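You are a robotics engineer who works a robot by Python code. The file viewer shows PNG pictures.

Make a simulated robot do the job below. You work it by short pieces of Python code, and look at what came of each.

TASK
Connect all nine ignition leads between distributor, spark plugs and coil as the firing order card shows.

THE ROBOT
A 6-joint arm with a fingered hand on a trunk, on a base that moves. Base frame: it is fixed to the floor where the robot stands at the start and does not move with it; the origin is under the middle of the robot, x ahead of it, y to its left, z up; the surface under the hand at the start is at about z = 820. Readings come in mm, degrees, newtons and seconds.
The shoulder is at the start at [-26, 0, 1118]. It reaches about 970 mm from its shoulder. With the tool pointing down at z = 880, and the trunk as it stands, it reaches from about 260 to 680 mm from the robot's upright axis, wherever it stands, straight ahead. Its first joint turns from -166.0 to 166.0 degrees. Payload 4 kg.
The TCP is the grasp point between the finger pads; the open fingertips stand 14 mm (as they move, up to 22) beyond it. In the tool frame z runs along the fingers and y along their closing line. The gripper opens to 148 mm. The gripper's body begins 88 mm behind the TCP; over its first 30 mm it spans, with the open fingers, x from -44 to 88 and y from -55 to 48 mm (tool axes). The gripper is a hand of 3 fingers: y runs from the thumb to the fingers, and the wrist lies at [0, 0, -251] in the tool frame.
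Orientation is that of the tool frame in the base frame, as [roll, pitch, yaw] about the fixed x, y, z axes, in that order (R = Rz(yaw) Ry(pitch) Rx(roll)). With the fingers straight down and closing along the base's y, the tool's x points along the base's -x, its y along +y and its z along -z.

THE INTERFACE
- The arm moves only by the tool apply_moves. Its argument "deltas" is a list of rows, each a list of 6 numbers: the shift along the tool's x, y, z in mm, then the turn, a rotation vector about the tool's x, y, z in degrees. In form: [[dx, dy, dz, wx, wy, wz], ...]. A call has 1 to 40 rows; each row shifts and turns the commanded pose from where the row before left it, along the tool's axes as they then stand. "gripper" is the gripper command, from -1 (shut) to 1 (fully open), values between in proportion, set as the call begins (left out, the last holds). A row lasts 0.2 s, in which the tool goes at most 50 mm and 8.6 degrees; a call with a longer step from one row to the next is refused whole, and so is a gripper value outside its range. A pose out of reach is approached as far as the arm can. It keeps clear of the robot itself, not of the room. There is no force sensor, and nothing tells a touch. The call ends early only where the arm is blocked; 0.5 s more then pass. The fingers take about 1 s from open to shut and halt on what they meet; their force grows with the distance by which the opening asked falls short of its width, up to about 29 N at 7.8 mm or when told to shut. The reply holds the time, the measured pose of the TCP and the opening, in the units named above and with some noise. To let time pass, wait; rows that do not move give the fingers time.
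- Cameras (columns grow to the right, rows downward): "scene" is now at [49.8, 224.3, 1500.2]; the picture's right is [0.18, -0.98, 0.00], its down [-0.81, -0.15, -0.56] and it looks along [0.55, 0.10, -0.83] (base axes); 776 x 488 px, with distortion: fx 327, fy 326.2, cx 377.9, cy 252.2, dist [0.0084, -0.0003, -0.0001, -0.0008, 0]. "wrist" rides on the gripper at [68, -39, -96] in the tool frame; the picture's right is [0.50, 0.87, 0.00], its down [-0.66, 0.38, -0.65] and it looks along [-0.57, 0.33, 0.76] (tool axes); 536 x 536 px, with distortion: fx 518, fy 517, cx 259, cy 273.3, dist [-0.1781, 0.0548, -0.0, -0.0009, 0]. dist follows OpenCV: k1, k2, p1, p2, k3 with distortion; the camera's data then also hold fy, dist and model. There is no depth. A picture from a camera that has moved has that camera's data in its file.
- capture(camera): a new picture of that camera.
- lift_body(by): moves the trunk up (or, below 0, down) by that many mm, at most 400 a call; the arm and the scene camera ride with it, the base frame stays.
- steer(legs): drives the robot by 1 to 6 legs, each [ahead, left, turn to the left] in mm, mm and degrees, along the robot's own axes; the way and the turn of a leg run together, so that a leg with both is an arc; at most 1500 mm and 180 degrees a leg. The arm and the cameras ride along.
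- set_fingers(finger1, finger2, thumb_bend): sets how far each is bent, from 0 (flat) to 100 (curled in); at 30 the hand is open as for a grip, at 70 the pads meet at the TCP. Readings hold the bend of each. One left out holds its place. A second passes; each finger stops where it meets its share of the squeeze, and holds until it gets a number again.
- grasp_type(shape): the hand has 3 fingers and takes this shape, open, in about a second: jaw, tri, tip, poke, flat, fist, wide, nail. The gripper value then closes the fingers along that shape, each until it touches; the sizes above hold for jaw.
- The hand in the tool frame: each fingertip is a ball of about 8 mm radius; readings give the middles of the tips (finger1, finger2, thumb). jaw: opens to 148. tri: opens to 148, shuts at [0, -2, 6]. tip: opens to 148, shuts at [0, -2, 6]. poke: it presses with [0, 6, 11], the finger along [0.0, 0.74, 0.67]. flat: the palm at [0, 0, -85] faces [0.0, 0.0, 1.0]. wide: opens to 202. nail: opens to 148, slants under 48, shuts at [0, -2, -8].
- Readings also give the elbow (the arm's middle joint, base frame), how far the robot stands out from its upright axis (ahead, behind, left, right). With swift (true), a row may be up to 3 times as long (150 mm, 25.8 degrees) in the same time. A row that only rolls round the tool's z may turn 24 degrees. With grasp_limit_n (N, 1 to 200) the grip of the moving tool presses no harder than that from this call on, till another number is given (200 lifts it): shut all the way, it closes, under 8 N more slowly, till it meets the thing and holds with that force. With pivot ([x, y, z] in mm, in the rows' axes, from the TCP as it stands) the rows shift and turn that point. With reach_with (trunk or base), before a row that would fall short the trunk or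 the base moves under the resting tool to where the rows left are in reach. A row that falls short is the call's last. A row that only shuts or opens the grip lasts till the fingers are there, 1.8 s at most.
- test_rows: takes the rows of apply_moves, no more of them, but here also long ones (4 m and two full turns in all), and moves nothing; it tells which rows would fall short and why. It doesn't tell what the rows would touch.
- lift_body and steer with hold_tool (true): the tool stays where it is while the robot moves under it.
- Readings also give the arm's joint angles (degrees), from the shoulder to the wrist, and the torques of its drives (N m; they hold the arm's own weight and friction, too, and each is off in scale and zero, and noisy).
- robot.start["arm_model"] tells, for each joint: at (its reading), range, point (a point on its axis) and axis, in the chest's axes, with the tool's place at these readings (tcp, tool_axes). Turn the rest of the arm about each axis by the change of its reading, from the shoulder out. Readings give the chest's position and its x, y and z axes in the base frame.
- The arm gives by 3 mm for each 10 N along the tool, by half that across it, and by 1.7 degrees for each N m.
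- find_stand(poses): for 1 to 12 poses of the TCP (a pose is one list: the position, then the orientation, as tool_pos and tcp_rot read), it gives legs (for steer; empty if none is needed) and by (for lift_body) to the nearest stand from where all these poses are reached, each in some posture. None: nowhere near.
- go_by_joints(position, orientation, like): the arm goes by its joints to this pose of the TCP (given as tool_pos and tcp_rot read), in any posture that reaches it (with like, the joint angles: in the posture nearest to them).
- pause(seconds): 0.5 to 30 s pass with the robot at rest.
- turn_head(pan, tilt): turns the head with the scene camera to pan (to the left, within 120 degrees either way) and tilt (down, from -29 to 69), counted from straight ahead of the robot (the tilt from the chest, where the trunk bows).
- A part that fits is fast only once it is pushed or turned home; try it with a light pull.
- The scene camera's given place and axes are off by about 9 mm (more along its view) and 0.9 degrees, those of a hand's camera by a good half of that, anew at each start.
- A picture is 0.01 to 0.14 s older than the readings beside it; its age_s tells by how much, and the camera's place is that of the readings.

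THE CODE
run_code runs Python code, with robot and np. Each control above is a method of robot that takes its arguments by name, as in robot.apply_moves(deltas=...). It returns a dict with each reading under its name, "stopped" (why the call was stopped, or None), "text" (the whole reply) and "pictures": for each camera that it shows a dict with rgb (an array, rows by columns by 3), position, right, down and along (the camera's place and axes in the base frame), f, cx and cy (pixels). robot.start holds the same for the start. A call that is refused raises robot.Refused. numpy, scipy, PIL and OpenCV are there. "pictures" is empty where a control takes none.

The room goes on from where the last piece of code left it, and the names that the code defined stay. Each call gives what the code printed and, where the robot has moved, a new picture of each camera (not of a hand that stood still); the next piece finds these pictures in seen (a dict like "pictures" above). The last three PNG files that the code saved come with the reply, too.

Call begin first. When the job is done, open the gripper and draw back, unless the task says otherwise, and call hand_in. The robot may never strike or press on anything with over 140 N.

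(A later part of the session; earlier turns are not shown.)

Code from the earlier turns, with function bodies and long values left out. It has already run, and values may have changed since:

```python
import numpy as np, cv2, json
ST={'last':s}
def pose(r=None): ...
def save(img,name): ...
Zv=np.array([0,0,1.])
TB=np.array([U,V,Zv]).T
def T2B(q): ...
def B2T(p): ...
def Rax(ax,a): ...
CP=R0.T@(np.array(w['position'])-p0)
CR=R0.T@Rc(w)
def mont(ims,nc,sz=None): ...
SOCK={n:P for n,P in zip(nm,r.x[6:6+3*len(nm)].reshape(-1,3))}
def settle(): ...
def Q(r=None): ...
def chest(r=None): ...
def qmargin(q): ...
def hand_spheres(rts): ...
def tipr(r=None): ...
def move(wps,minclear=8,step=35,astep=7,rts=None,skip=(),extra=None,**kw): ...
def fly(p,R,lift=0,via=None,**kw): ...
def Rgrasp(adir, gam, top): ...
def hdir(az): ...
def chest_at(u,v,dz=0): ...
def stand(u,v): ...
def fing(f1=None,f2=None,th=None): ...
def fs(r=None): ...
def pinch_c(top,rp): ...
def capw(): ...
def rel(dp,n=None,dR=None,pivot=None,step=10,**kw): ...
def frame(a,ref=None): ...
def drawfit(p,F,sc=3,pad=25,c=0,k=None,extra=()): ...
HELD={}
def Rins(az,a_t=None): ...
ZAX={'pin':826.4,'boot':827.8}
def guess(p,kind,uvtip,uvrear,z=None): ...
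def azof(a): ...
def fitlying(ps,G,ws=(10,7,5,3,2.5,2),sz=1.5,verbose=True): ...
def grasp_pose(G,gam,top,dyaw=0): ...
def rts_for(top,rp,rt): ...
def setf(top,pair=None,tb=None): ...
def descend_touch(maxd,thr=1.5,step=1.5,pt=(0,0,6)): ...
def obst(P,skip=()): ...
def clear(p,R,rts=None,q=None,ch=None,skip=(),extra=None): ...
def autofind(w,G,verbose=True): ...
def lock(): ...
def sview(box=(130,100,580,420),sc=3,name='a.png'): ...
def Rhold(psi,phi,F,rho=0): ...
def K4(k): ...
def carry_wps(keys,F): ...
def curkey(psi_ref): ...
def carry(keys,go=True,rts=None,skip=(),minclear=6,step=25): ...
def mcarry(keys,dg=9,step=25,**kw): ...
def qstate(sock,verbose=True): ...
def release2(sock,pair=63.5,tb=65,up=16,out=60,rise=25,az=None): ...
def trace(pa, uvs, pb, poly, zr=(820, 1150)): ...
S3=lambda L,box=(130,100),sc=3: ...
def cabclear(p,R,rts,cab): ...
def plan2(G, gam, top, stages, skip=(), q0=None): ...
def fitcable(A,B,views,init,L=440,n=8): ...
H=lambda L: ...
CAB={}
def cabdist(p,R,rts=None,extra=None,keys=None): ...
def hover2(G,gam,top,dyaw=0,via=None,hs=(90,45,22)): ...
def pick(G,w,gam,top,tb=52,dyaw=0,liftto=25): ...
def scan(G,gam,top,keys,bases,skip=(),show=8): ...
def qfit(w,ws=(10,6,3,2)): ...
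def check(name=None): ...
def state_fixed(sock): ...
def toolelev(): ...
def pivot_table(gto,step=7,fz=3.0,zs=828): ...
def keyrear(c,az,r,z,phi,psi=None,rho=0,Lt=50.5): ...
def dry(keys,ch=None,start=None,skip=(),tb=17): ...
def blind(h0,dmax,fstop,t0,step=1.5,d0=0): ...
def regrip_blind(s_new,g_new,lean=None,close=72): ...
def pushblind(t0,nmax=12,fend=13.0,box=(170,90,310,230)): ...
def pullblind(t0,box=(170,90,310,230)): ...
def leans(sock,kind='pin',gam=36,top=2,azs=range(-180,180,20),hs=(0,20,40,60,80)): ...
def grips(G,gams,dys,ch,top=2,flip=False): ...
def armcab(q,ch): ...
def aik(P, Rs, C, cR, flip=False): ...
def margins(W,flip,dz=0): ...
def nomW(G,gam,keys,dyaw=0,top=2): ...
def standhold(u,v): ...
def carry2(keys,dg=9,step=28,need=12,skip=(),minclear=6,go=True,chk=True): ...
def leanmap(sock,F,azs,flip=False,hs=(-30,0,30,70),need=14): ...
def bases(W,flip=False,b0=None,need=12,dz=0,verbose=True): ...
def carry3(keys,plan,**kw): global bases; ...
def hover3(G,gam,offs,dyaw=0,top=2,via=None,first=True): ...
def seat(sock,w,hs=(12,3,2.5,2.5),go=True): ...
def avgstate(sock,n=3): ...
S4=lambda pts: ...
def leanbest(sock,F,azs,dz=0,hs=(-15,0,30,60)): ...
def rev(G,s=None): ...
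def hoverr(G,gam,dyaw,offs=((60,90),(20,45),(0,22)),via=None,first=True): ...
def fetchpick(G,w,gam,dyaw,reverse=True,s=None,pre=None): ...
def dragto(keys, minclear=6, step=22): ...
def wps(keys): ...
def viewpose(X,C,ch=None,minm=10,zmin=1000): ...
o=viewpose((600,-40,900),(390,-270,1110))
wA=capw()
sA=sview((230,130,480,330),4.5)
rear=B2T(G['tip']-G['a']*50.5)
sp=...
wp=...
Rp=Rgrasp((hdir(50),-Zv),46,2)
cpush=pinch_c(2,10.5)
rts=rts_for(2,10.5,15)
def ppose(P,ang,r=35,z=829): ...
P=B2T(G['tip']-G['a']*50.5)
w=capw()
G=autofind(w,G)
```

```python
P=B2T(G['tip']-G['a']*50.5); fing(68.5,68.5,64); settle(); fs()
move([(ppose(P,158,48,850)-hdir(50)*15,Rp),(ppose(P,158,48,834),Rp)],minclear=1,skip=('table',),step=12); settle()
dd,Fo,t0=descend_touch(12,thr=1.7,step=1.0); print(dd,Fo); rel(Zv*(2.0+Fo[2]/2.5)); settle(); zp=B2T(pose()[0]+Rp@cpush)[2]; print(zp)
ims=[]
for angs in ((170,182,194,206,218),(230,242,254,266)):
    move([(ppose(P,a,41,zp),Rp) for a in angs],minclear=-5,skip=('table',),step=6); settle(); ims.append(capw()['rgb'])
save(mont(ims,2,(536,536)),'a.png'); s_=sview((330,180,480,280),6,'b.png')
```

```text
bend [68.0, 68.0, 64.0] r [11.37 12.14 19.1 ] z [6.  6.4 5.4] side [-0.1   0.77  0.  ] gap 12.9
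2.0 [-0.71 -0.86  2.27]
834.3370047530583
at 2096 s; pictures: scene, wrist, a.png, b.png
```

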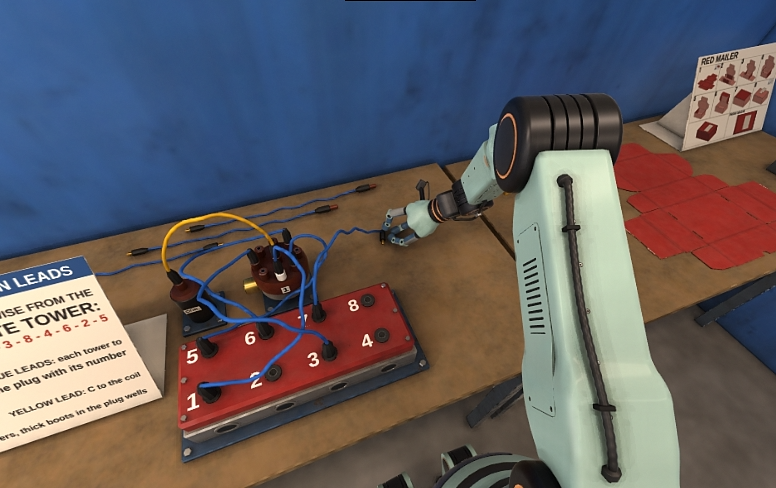

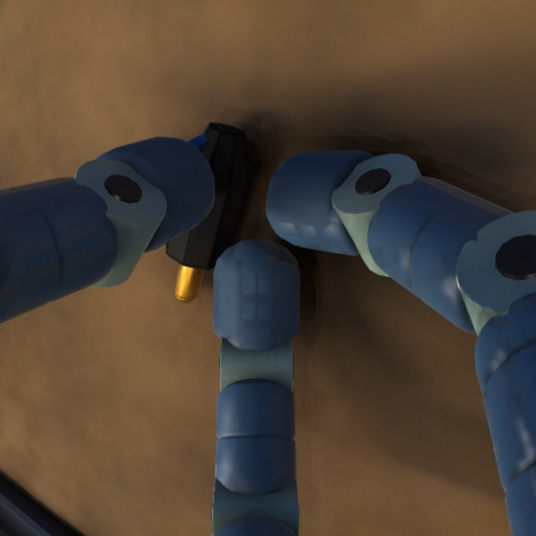

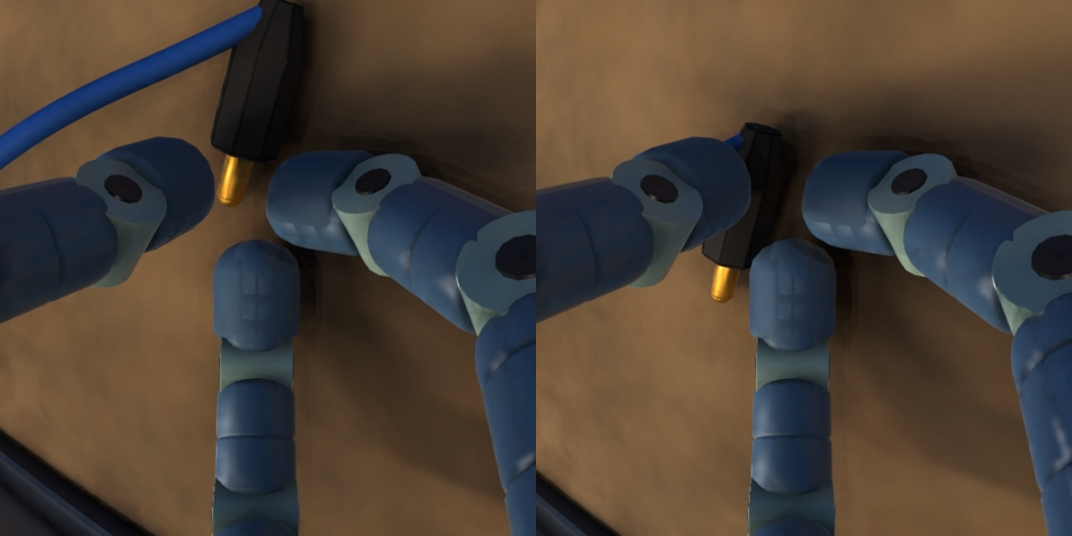

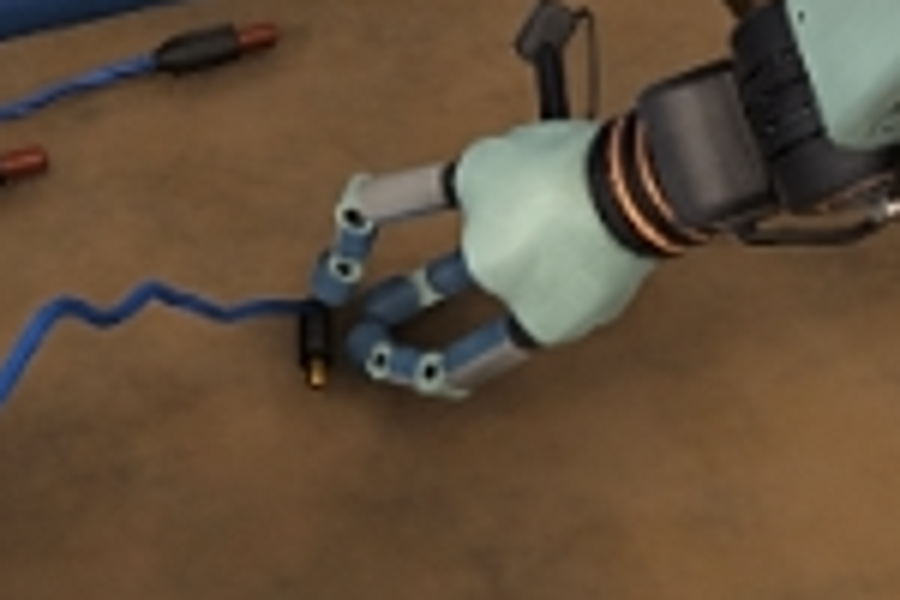

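```python
rel(T2B([-10,-25,25])); fing(55,55,50); rel(T2B([-25,0,25])); settle(); w=capw()
G0=dict(G); best=None
for du,dv in ((0,0),(0,-10),(8,-8),(-8,-8),(0,-20)):
    for az in (-180,-195,-170):
        Gt=dict(G0,a=hdir(az),tip=T2B([P[0]+du,P[1]+dv,ZAX['pin']])+hdir(az)*50.5); F=fitlying([w],Gt,ws=(18,14,10,7,5,3,2.5,2),verbose=False)
        if best is None or F['inl']>best['inl']: best=F
G=autofind(w,best); save(drawfit(w,G,k=0),'a.png'); print(B2T(G['tip']-G['a']*50.5))
```

```text
pin tip [657.18 -78.93 826.04] az 158.0 pitch -2.0 roll -5 n 70 55 rms 0.66
[703.99 -97.8  827.77]
at 2100 s; pictures: scene, wrist, a.png
```

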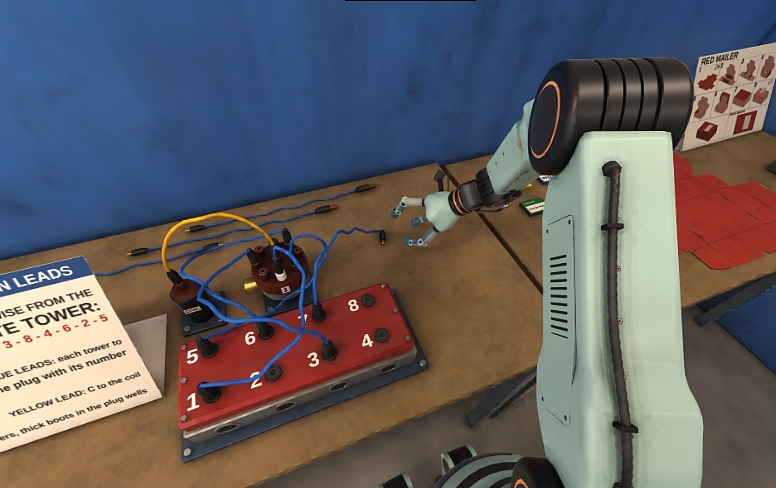

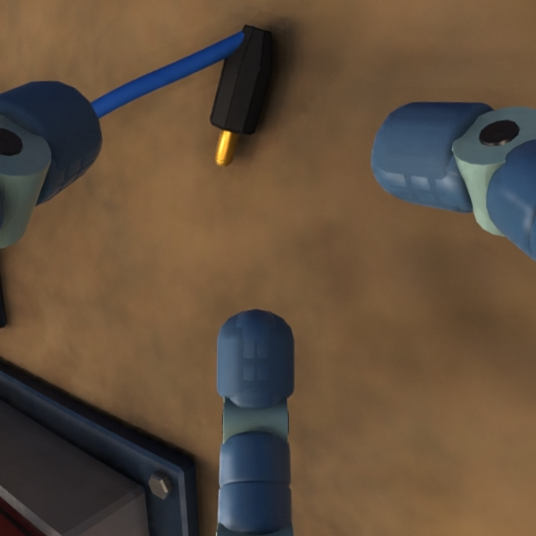

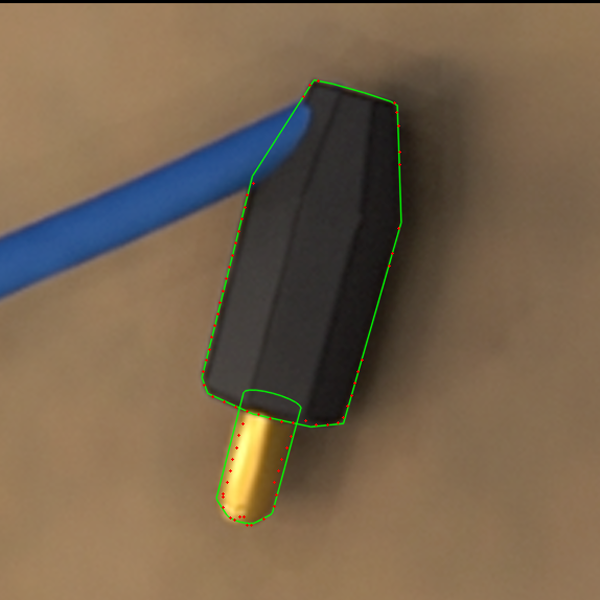

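```python
ch=chest_at(120,-80); grips(G,(50,60,70),(-15,-25),ch)
fing(None,None,10); settle(); print(ST['last']['fingertips']); fing(None,None,0); settle(); print(ST['last']['fingertips']); s_=sview((330,150,500,280),6,'b.png')
```

```text
-15 50 no ik
-15 60 [ 7. 67. 42. 15. 89. 26.] (102.9, 'wall', 40) {7: (9, 0)} arm (153, '7')
-15 70 [ 5. 57. 60. 12. 73. 27.] (120.7, 'plate', 16) {7: (9, 0)} arm (152, '7')
-25 50 [ 10.  77.  26.  25. 103.  35.] (91.4, 'wall', 40) {7: (5, 16)} arm (155, '7')
-25 60 [ 8. 64. 49. 19. 84. 32.] (117.0, 'wall', 40) {7: (4, 17)} arm (166, '7')
-25 70 [ 6. 56. 63. 15. 69. 34.] (125.8, 'plate', 16) {7: (5, 18)} arm (157, '7')
[[31.1, 17.6, 5.9], [-31.3, 18.2, 6.6], [-0.2, -104.0, -6.5]]
[[31.1, 17.6, 5.9], [-31.3, 18.2, 6.6], [-0.6, -118.1, -18.9]]
at 2104 s; pictures: scene, wrist, b.png
```

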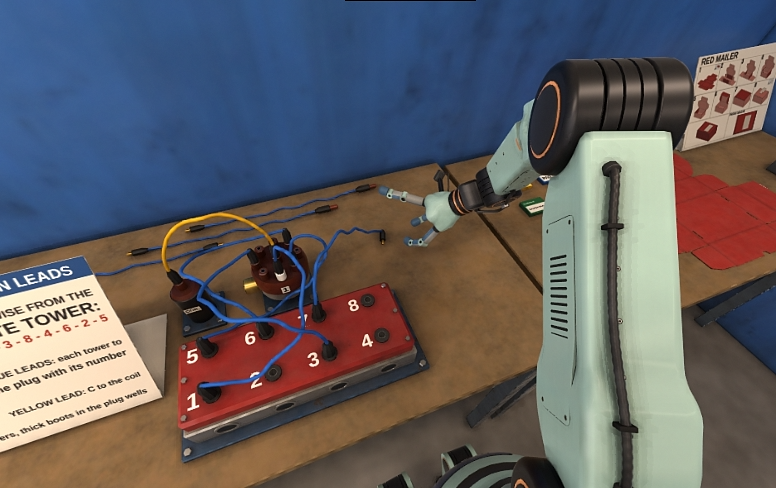

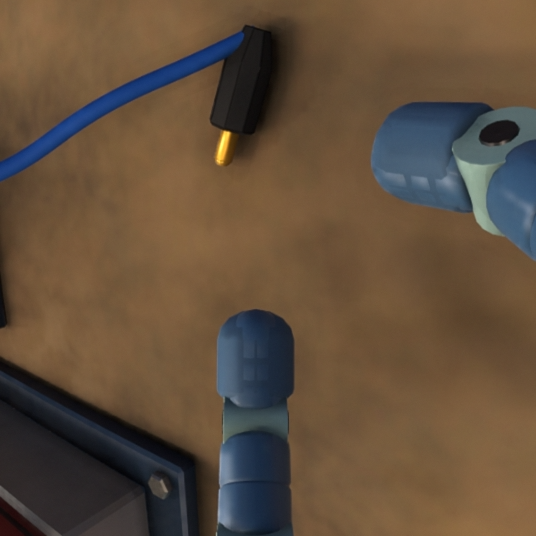

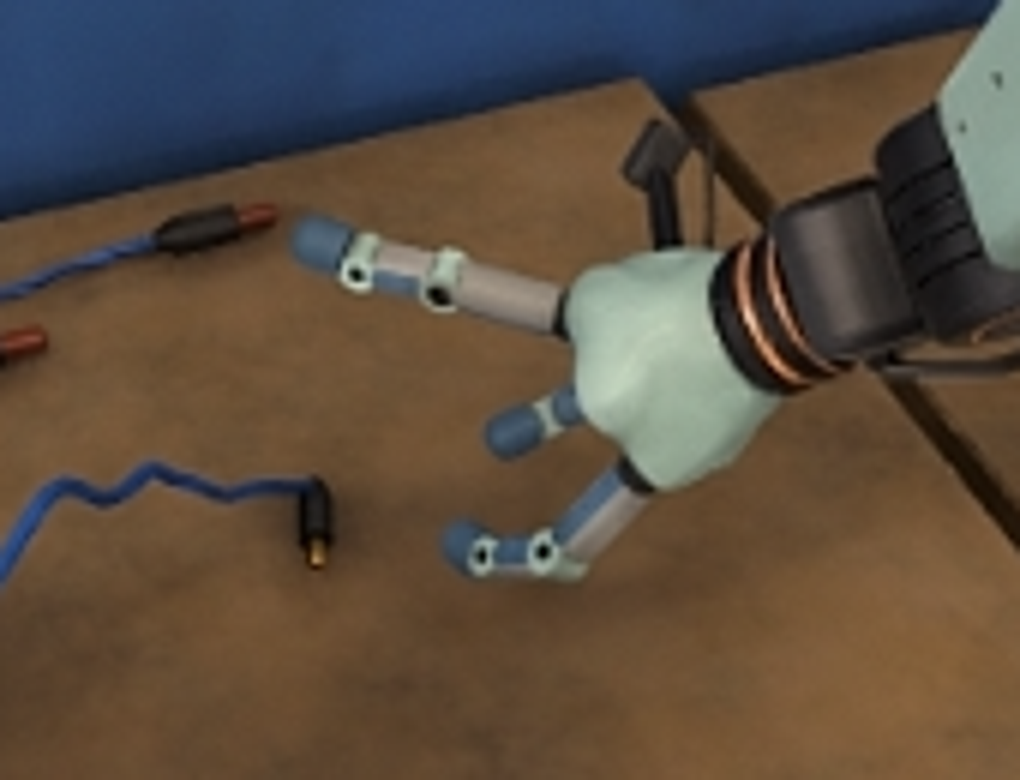

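```python
def shiftend(k,newend):
    C=CAB[k]; t=np.linspace(0,1,len(C))**2; CAB[k]=C+t[:,None]*(newend-C[-1])
shiftend(7,G['tip']-G['a']*50.5)
rel(T2B([0,-50,60])); stand(120,-80)
p,R=grasp_pose(G,60,2,-15); a=hdir(143); fing(56,56,0); ims=[]
for i,(back,h) in enumerate(((70,70),(30,35),(5,20))):
    p,R=grasp_pose(G,60,2,-15); t=p+Zv*h-hdir(125)*back; print(cabdist(t,R,np.array([33,33,100.]))[7])
    if i==0: fly(t,R,step=30,rts=np.array([33,33,82.]))
    else: move([(t,R)],step=12,minclear=2,rts=np.array([33,33,82.]))
    settle(); w=capw(); G=autofind(w,G); ims.append(w['rgb']); assert G['inl']>0.7*G['n']
save(mont(ims,3,(500,500)),'a.png'); s_=sview((300,150,500,300),5,'b.png')
```

```text
base (array([119.23, -82.03]), 0.09999999999999964) None
(67, 16)
Traceback (most recent call last):
  File "code253", line 8, in <module>
    if i==0: fly(t,R,step=30,rts=np.array([33,33,82.]))
             ~~~^^^^^^^^^^^^^^^^^^^^^^^^^^^^^^^^^^^^^^^
  File "code21", line 29, in fly
    def fly(p,R,lift=0,via=None,**kw): return move(jpath(p,R,lift,via=via),**kw)
                                                   ~~~~~^^^^^^^^^^^^^^^^^^
  File "code21", line 19, in jpath
    if not so: raise Unsafe('no ik')
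               ^^^^^^^^^^^^^^^^^^^^^
Unsafe: no ik
at 2108 s; pictures: scene, wrist
```

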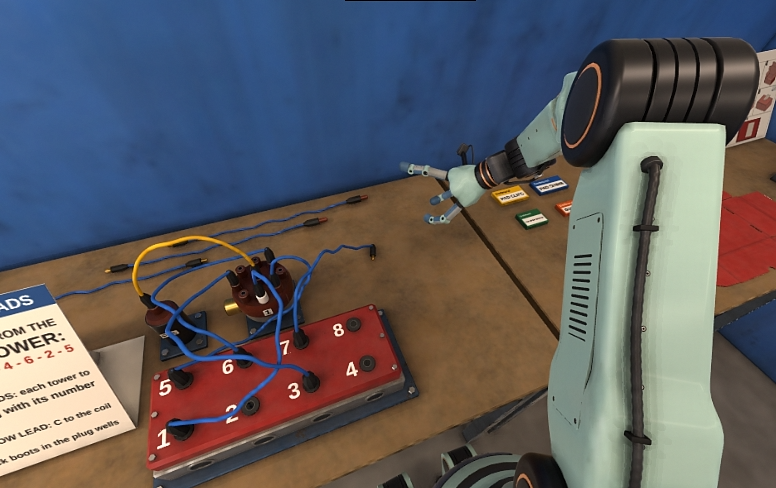

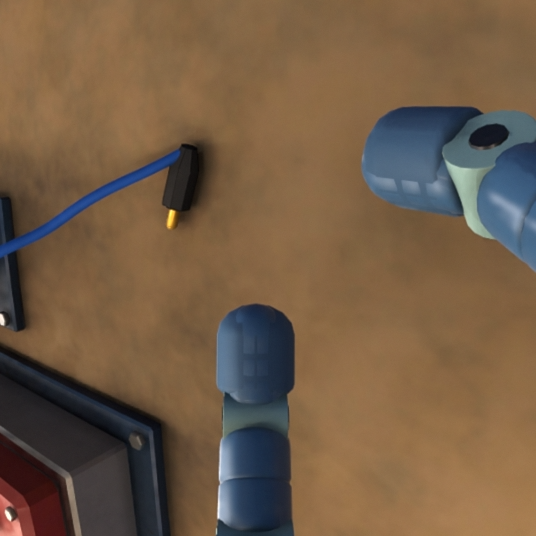

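```python
ims=[]; rt=np.array([33,33,82.])
for i,(back,h) in enumerate(((45,75),(22,38),(4,20))):
    p,R=grasp_pose(G,61,2,-15); t=p+Zv*h-hdir(88)*back; print(cabdist(t,R,np.array([33,33,100.]))[7])
    if i==0: fly(t,R,step=30,rts=rt)
    else: move([(t,R)],step=12,minclear=2,rts=rt)
    settle(); w=capw(); G=autofind(w,G); ims.append(w['rgb']); save(mont(ims,len(ims),(500,500)),'a.png'); assert G['inl']>0.7*G['n']
s_=sview((300,150,500,300),5,'b.png')
```

```text
(52, 0)
pin tip [656.99 -81.41 823.55] az 160.0 pitch -4.3 roll -1 n 70 67 rms 0.36
(12, 0)
pin tip [656.17 -81.73 824.84] az 160.7 pitch -4.2 roll 0 n 75 65 rms 0.51
(1, 0)
pin tip [658.18 -83.5  824.75] az 161.4 pitch -4.0 roll 3 n 89 78 rms 0.47
at 2115 s; pictures: scene, wrist, a.png, b.png
```

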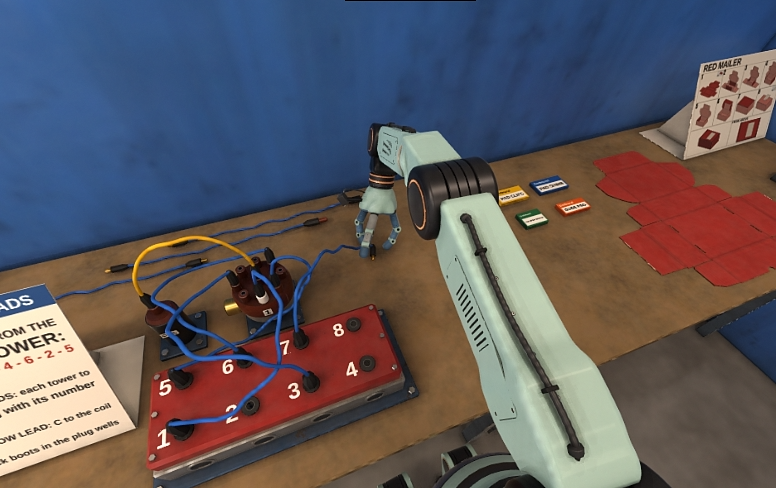

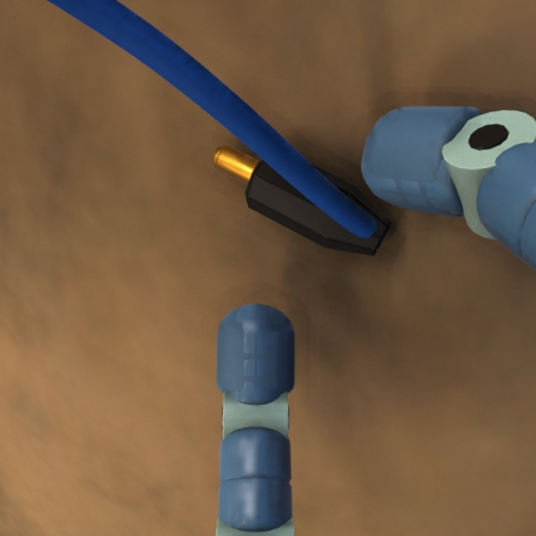

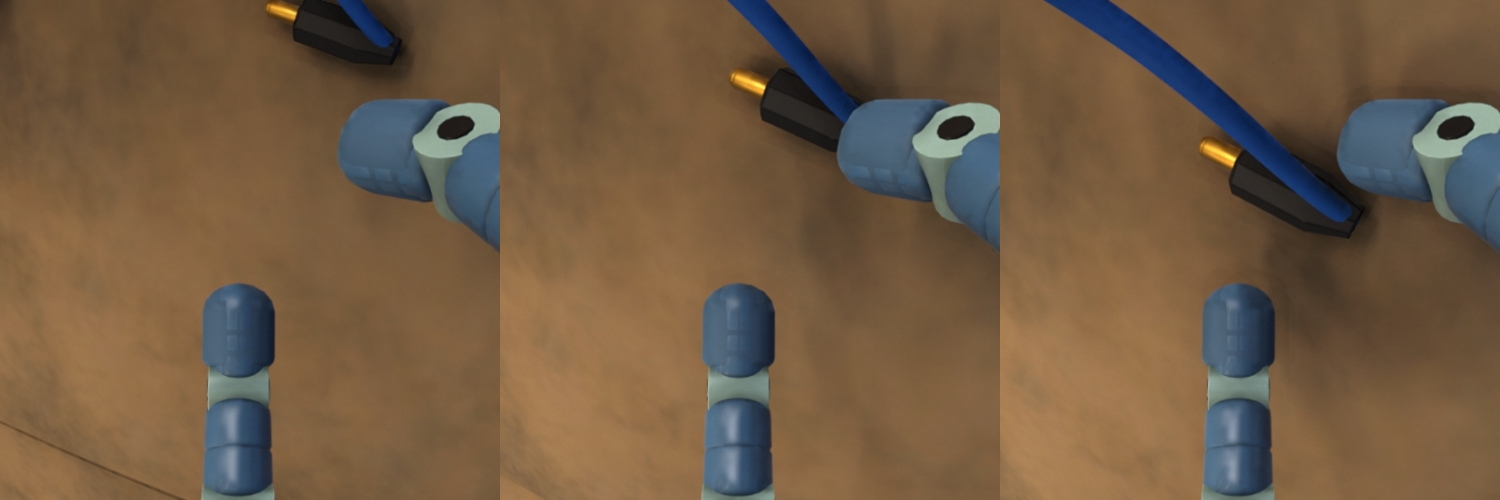

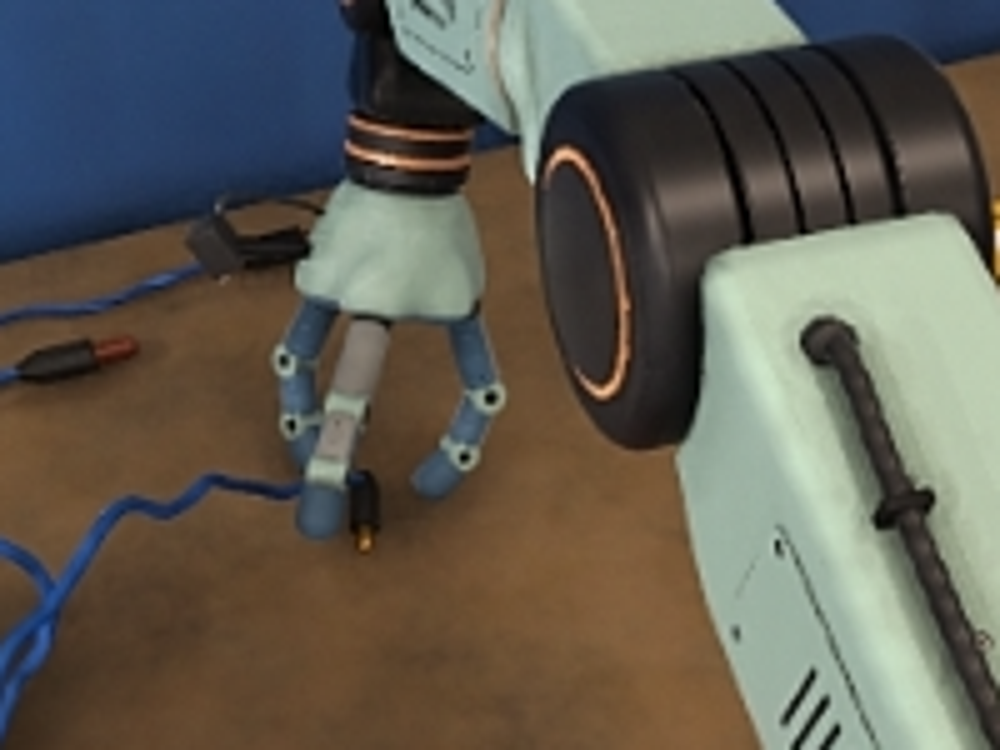

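```python
Gs=dict(G,tip=G['tip']+G['a']*4); w=fetchpick(Gs,w,61,-15,reverse=False,pre=62.3); save(w['rgb'],'a.png')
c=B2T(pose()[0]+pose()[1]@pinch_c(2,18)); print(c)
dragto([(660,-160,846,0),(630,-200,846,-10)]); s_=sview((300,150,550,340),4,'b.png')
```

```text
(83.3, 'plate', 16)
touch after 6.0 [ 0.03 -0.16  2.16] [ 21.99  20.81 111.  ]
bend [66.0, 65.0, 0.0] r [ 14.55  14.39 111.  ] z [  7.6   9.1 -15.2] side [-1.59  2.07  0.2 ] gap 105.6
[683.83 -89.79 848.87]
reach 33.0 J5 81.0 arm (165, '7') q [18. 56. 62. 15. 81. 19.]
at 2133 s; pictures: scene, wrist, a.png, b.png
```

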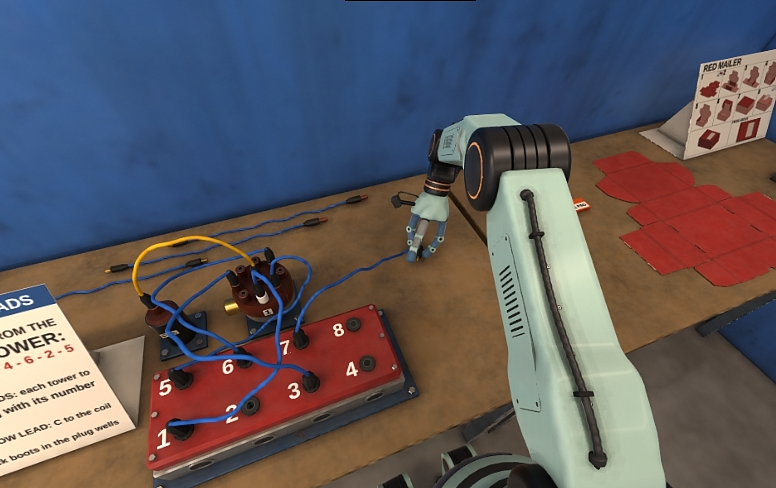

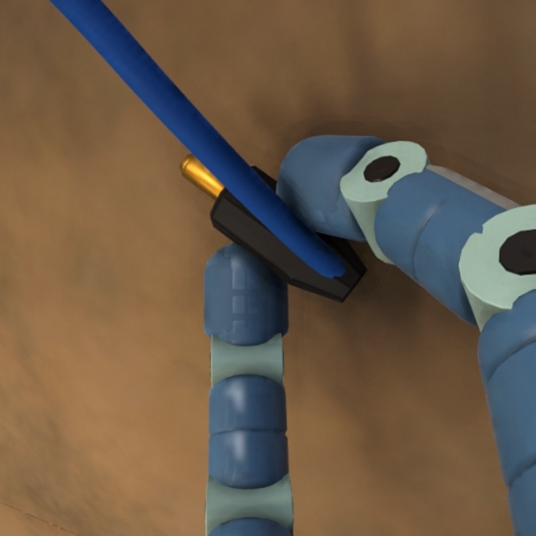

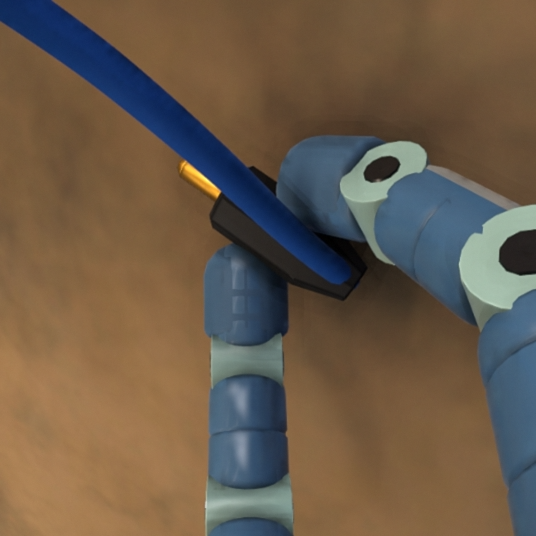

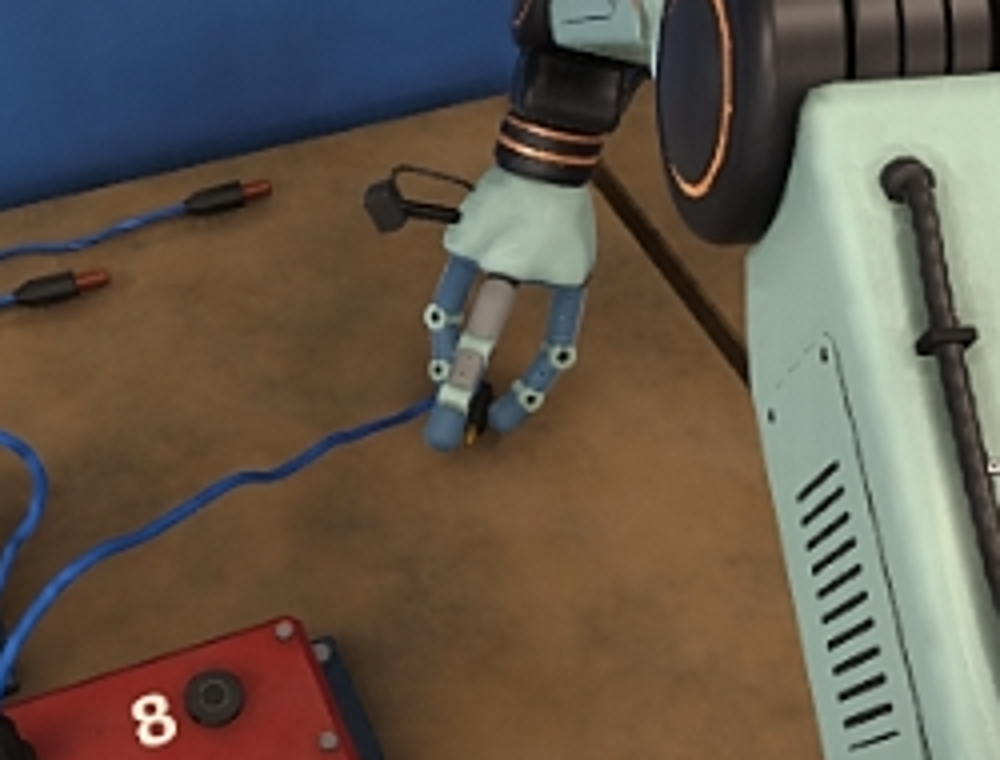

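```python
dragto([(620,-210,846,-30)]); ims=[capw()['rgb']]; dragto([(615,-205,846,-30)]); ims.append(capw()['rgb']); dragto([(590,-135,843,-25)]); w=capw(); ims.append(w['rgb']); save(mont(ims,3,(500,500)),'a.png'); s_=sview((300,150,550,340),4,'b.png')
```

```text
reach 72.0 J5 69.0 arm (245, '7') q [23. 50. 76. 27. 69. 35.]
reach 121.0 J5 52.0 arm (276, '7') q [26. 43. 93. 43. 52. 46.]
reach 192.0 J5 32.0 arm (230, '7') q [ 19.  34. 115.  70.  32.  46.]
at 2140 s; pictures: scene, wrist, a.png, b.png
```

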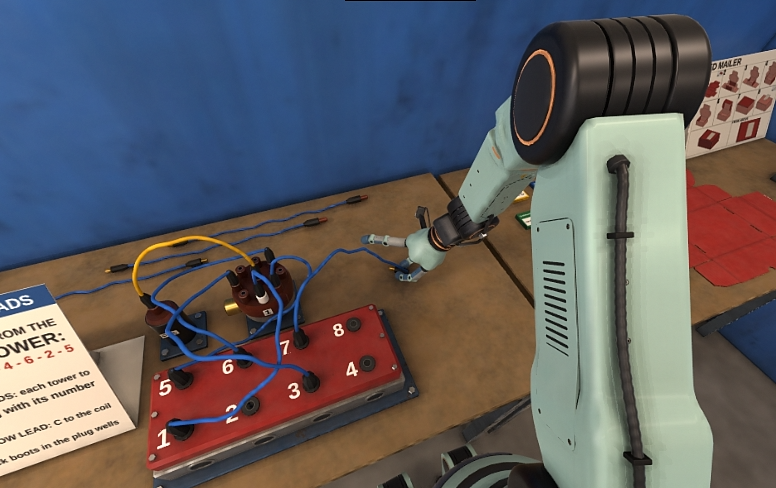

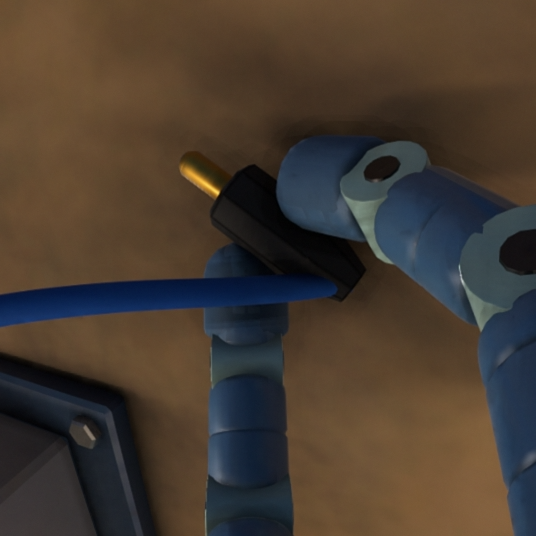

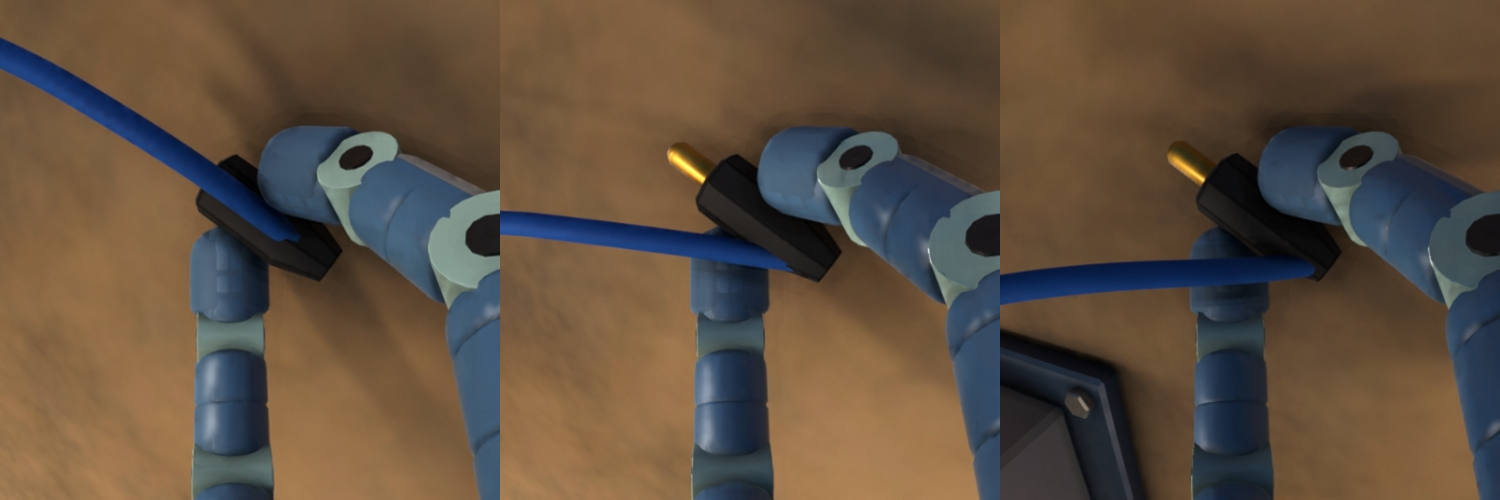

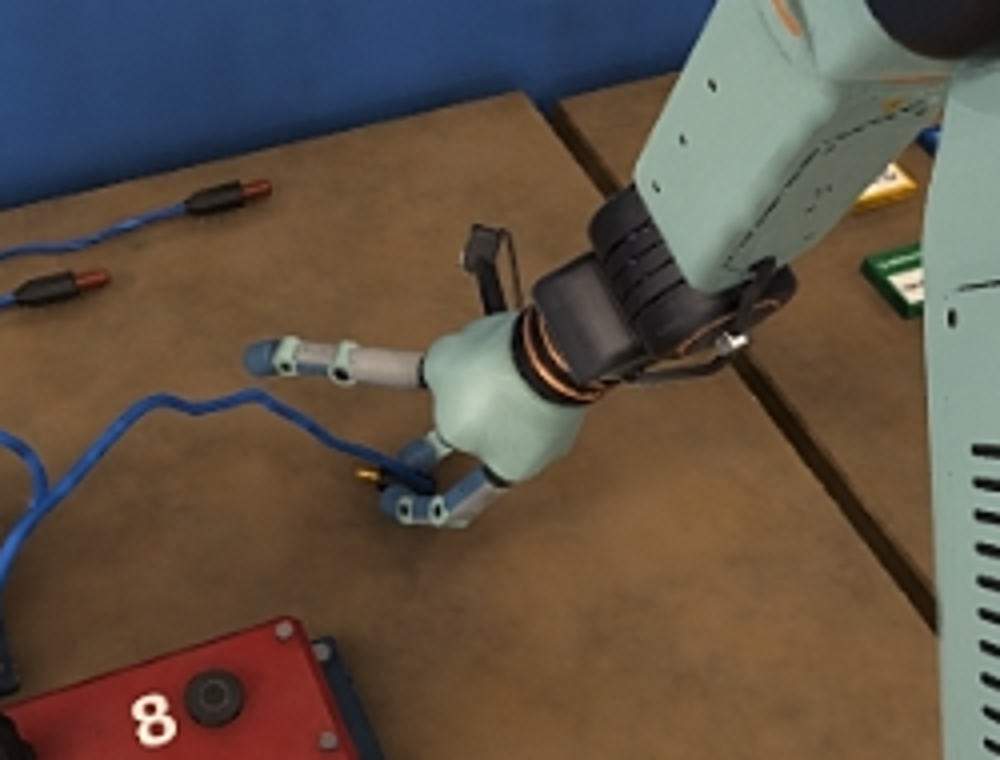

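```python
p,R=pose(); t=np.array(ST['last']['fingertips'])@R.T+p; rel([0,0,-(t[:,2].min()-828-5)],step=8); settle(); print(descend_touch(14,thr=1.4,step=1.2)[:2])
p,R=pose(); c=p+R@pinch_c(2,16); az=azof(R[:,2]); rel([0,0,1]); fing(63,63,None); rel([0,0,3],n=2); fing(59,59,None); rel(-hdir(az)*32+Zv*6,step=8); settle(); w=capw()
G=dict(kind='pin',tip=np.r_[(c+hdir(az+8)*29)[:2],ZAX['pin']],a=hdir(az+8),z=ZAX['pin']); G['M']=frame(G['a']); G=autofind(w,G); shiftend(7,G['tip']-G['a']*50.5)
rel(-hdir(az)*25+Zv*15); G,w=hover3(G,37,[(55,25),(35,9)],dyaw=0,first=False)
```

```text
(4.8, array([ 0.19, -0.12,  2.04]))
pin tip [ 608.97 -110.58  835.39] az 58.0 pitch 12.2 roll 2 n 87 77 rms 0.50
  cab {}
pin tip [ 608.   -109.74  836.11] az 56.2 pitch 15.9 roll 0 n 78 74 rms 0.36
  cab {}
pin tip [ 608.47 -110.    836.9 ] az 56.2 pitch 15.8 roll 1 n 85 80 rms 0.37
at 2157 s; pictures: scene, wrist, a.png
```

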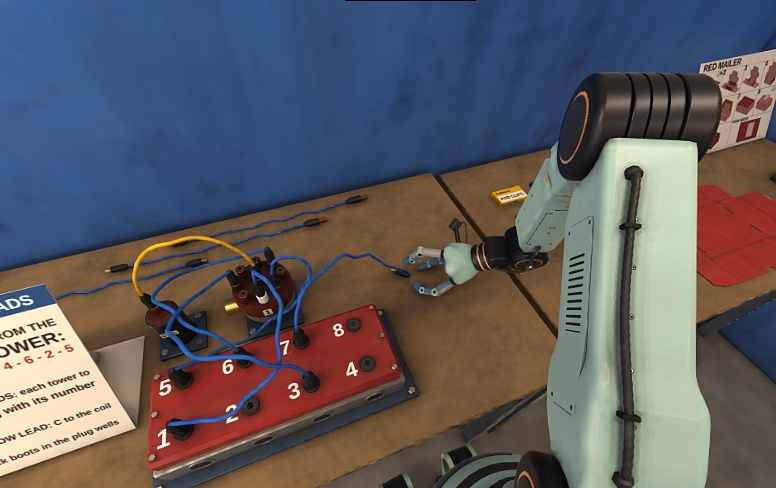

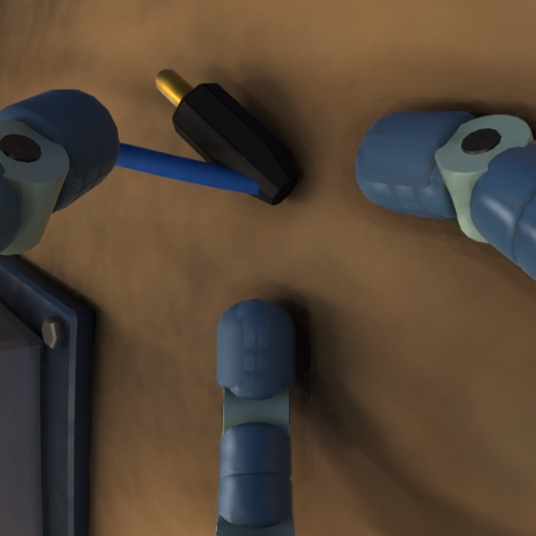

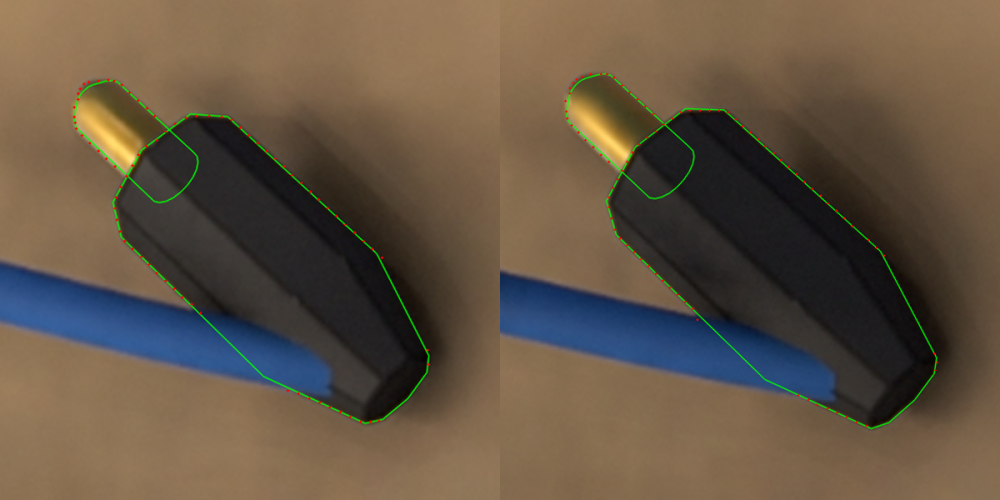

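```python
Gs=dict(G,a=hdir(azof(G['a'])),tip=np.r_[G['tip'][:2],ZAX['pin']]+hdir(azof(G['a']))*2)
p,R=grasp_pose(Gs,37,2,0); d=p-w['cp']; rel(d+Zv*7.5,dR=R@w['cR'].T,step=8); settle(); w=capw()
w=fetchpick(Gs,w,37,0,reverse=False,pre=63)
c=B2T(pose()[0]+pose()[1]@pinch_c(2,18)); dragto([(c[0]+18,c[1]-34,842,-8)])
def laydown2(kind,backoff=32):
    p,R=pose(); t=np.array(ST['last']['fingertips'])@R.T+p; rel([0,0,-(t[:,2].min()-828-5)],step=8); settle(); print(descend_touch(14,thr=1.4,step=1.2)[:2])
    p,R=pose(); c=p+R@pinch_c(2,16); az=azof(R[:,2]); rel([0,0,1.5]); b=63 if kind=='pin' else 61.5; fing(b,b,None); rel([0,0,4.5],n=2); fing(58,58,None); rel(-hdir(az)*backoff+Zv*4,step=8); settle(); return capw(),c,az
w,c,az=laydown2('pin')
G=dict(kind='pin',tip=np.r_[(c+hdir(az)*31)[:2],ZAX['pin']],a=hdir(az),z=ZAX['pin']); G['M']=frame(G['a']); G=autofind(w,G); shiftend(7,G['tip']-G['a']*50.5); save(drawfit(w,G,k=0),'a.png')
```

```text
(74.1, 'plate', 9)
touch after 7.0 [1.07 0.49 2.16] [20.13 20.79 41.1 ]
bend [66.0, 65.0, 52.0] r [13.4  15.98 41.1 ] z [7.9 8.9 6.2] side [-2.19  2.53  0.3 ] gap 32.7
reach 258.0 J5 55.0 arm (201, '7') q [ 31.  44. 112.  89.  55.  21.]
(6.0, array([0.52, 0.03, 1.76]))
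pin tip [ 634.21 -139.62  826.87] az 47.8 pitch -0.2 roll 2 n 63 61 rms 0.41
at 2190 s; pictures: scene, wrist, a.png
```

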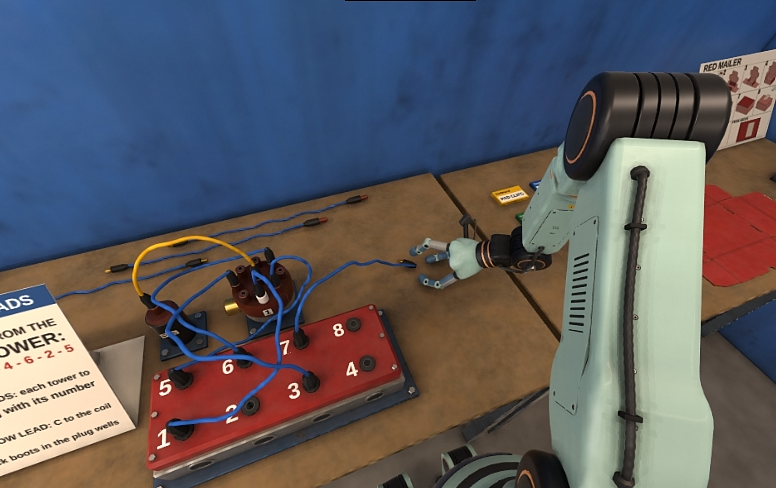

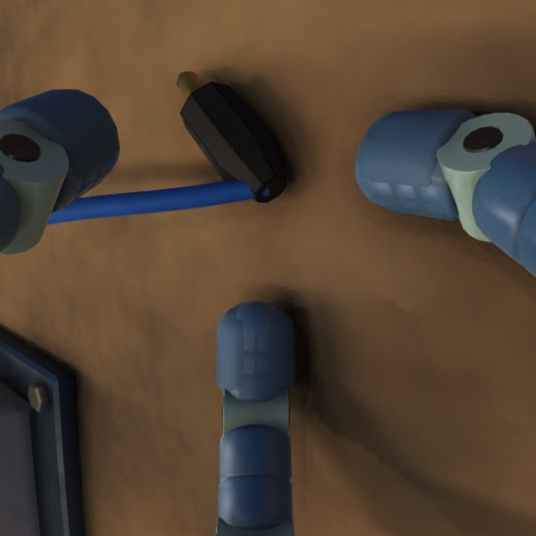

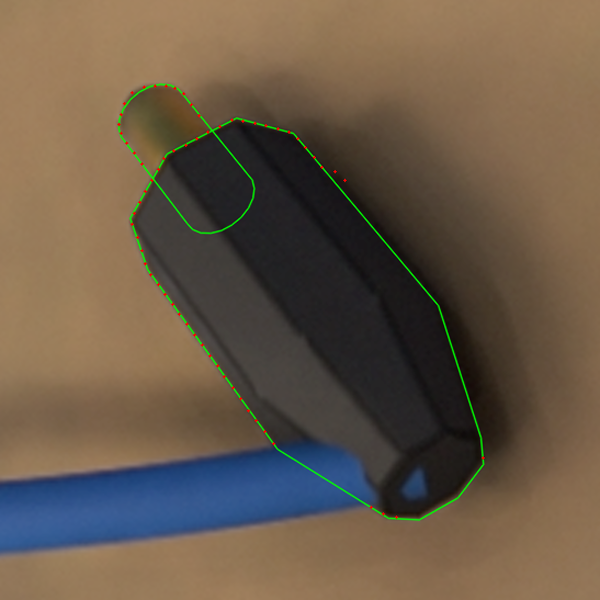

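```python
setf(2,60,52); p,R=grasp_pose(G,36,2,0); d=p-w['cp']; rel(d+Zv*5-hdir(azof(G['a']))*24,dR=R@w['cR'].T,step=8); rel(hdir(azof(G['a']))*24,step=5); settle(); w=capw(); G2=autofind(w,G); save(drawfit(w,G2,k=0),'a.png')
if G2['inl']>0.7*G2['n'] and G2['n']>20 and abs(azof(G2['a'])-azof(G['a']))<12 and abs(G2['a'][2])<0.08:
    w=pick(G2,w,36,2,dyaw=0); lock(); F,im=check('b.png')
```

```text
pin tip [ 633.96 -139.56  827.47] az 47.4 pitch 0.3 roll 2 n 77 72 rms 0.43
(106.3, 'plate', 11)
pre [20.17 20.77] touch after 4.0 [-0.72  0.25  6.83] [20.05 19.4 ]
in hand: tip [  0.54 -13.26  35.26] gam 37.9 yaw 2.3 s 32.0 off [0.38 1.75] n 75 70 rms 0.39
bend [66.0, 65.0, 52.0] r [13.15 15.14 41.1 ] z [8.5 9.4 6.2] side [-1.82  2.97  0.3 ] gap 32.8
thumb 68.5
anchored: tip moved [-0.03  0.07  0.02] gam 37.9 47 44 rms 0.47
  gam 38.1 yaw 2.5 s 32.1 off 2.0 44 48 side [-1.8  3.  -1. ] r [13.2 15.1 12. ]
at 2209 s; pictures: scene, wrist, a.png, b.png
```

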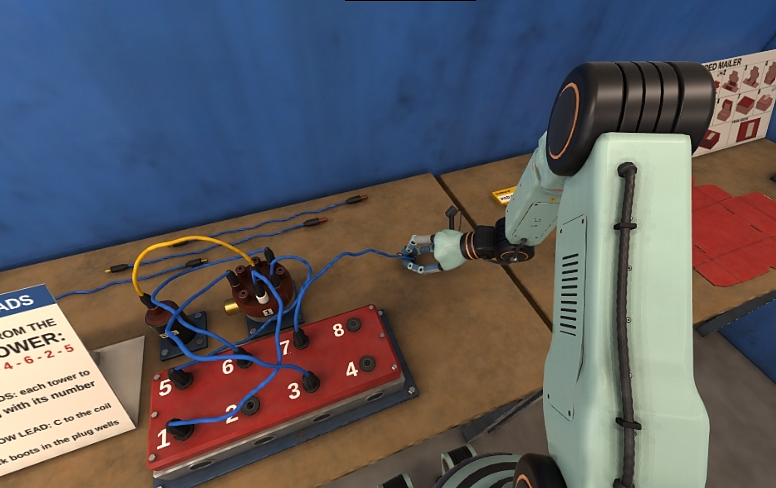

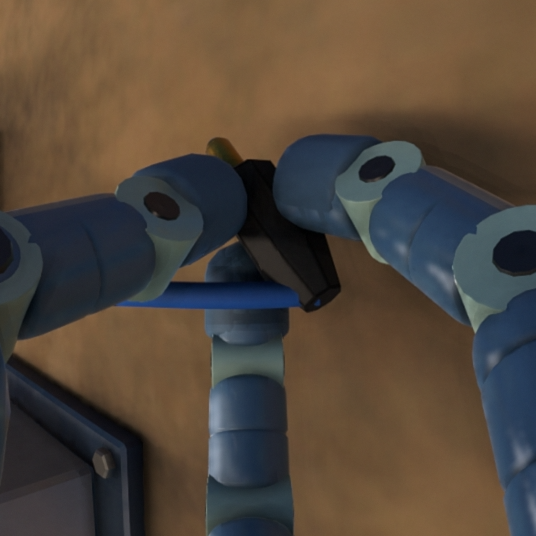

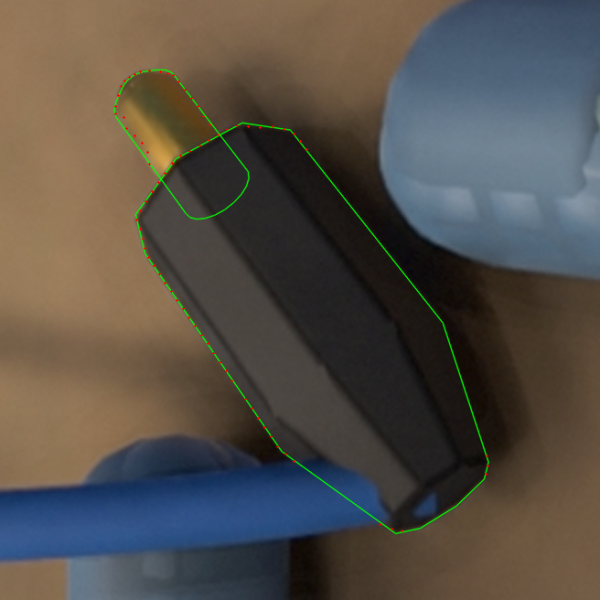

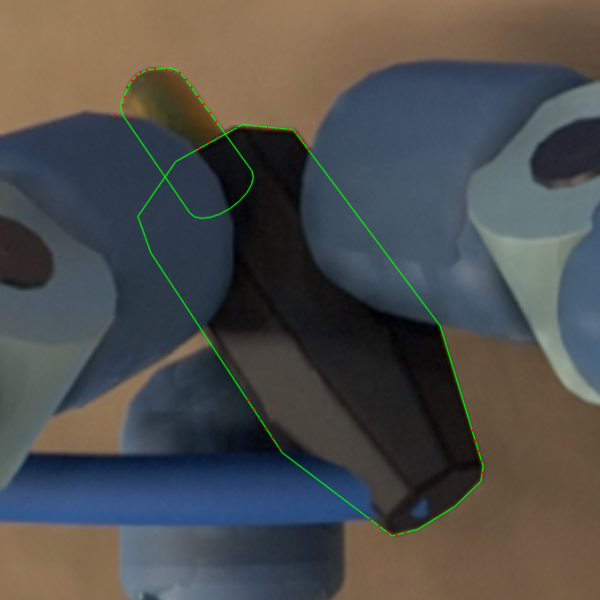

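```python
CAB.pop(7); F=HELD['F']
for az in range(126,146,3):
    R=Rins(az,F['a']); p=SOCK['t7']-Zv*14.8-R@F['tip']; S=hand_spheres(tipr()); Pw=S[:,:3]@R.T+p; o=obst(Pw@TB if False else np.array([B2T(x) for x in Pw]),('t7',)); print(az,{k:round(float((o[k]-S[:,3]).min()),1) for k in ('in_t1','in_t3','in_tC','dist','t1','t3')})
kp=[((612,-165,960),65,15),((590,-130,1100),80,45),((560,-40,1230),95,72),((530,80,1300),120,85),((520,200,1295),145,90),((540,285,1230),155,90),((550,270,1120),148,90)]
print(carry2(kp+[((575,211,985),135,90),((575,211,939),135,90)],go=False))
```

```text
126 {'in_t1': 5.4, 'in_t3': 0.6, 'in_tC': 30.1, 'dist': 18.1, 't1': 17.9, 't3': 15.8}
129 {'in_t1': 4.4, 'in_t3': 1.9, 'in_tC': 30.8, 'dist': 18.1, 't1': 17.7, 't3': 16.1}
132 {'in_t1': 3.6, 'in_t3': 3.3, 'in_tC': 30.4, 'dist': 18.1, 't1': 17.4, 't3': 16.4}
135 {'in_t1': 2.6, 'in_t3': 4.7, 'in_tC': 29.8, 'dist': 18.1, 't1': 17.2, 't3': 16.7}
138 {'in_t1': 1.4, 'in_t3': 5.7, 'in_tC': 29.2, 'dist': 18.1, 't1': 17.0, 't3': 17.0}
141 {'in_t1': 0.3, 'in_t3': 6.7, 'in_tC': 28.6, 'dist': 18.1, 't1': 16.8, 't3': 17.4}
144 {'in_t1': -0.8, 'in_t3': 7.7, 'in_tC': 28.0, 'dist': 18.1, 't1': 16.6, 't3': 17.7}
wp 0-3 base [120. -80.] margin 48 tool from [ 615. -162.  863.] q [ 31.  43. 113.  91.  56.  21.] -> [ 31.  38. 110.  78.  54.  31.]
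wp 2-57 base [  0. -40.] margin 12 tool from [ 610. -172.  897.] q [28. 50. 81. 68. 58. 51.] -> [-38.  42.  77. -51.  61. 107.]
[(0, 3, (120.0, -80.0)), (2, 57, (0.0, -40.0))]
at 2209 s; pictures: none, as the robot has not moved
```

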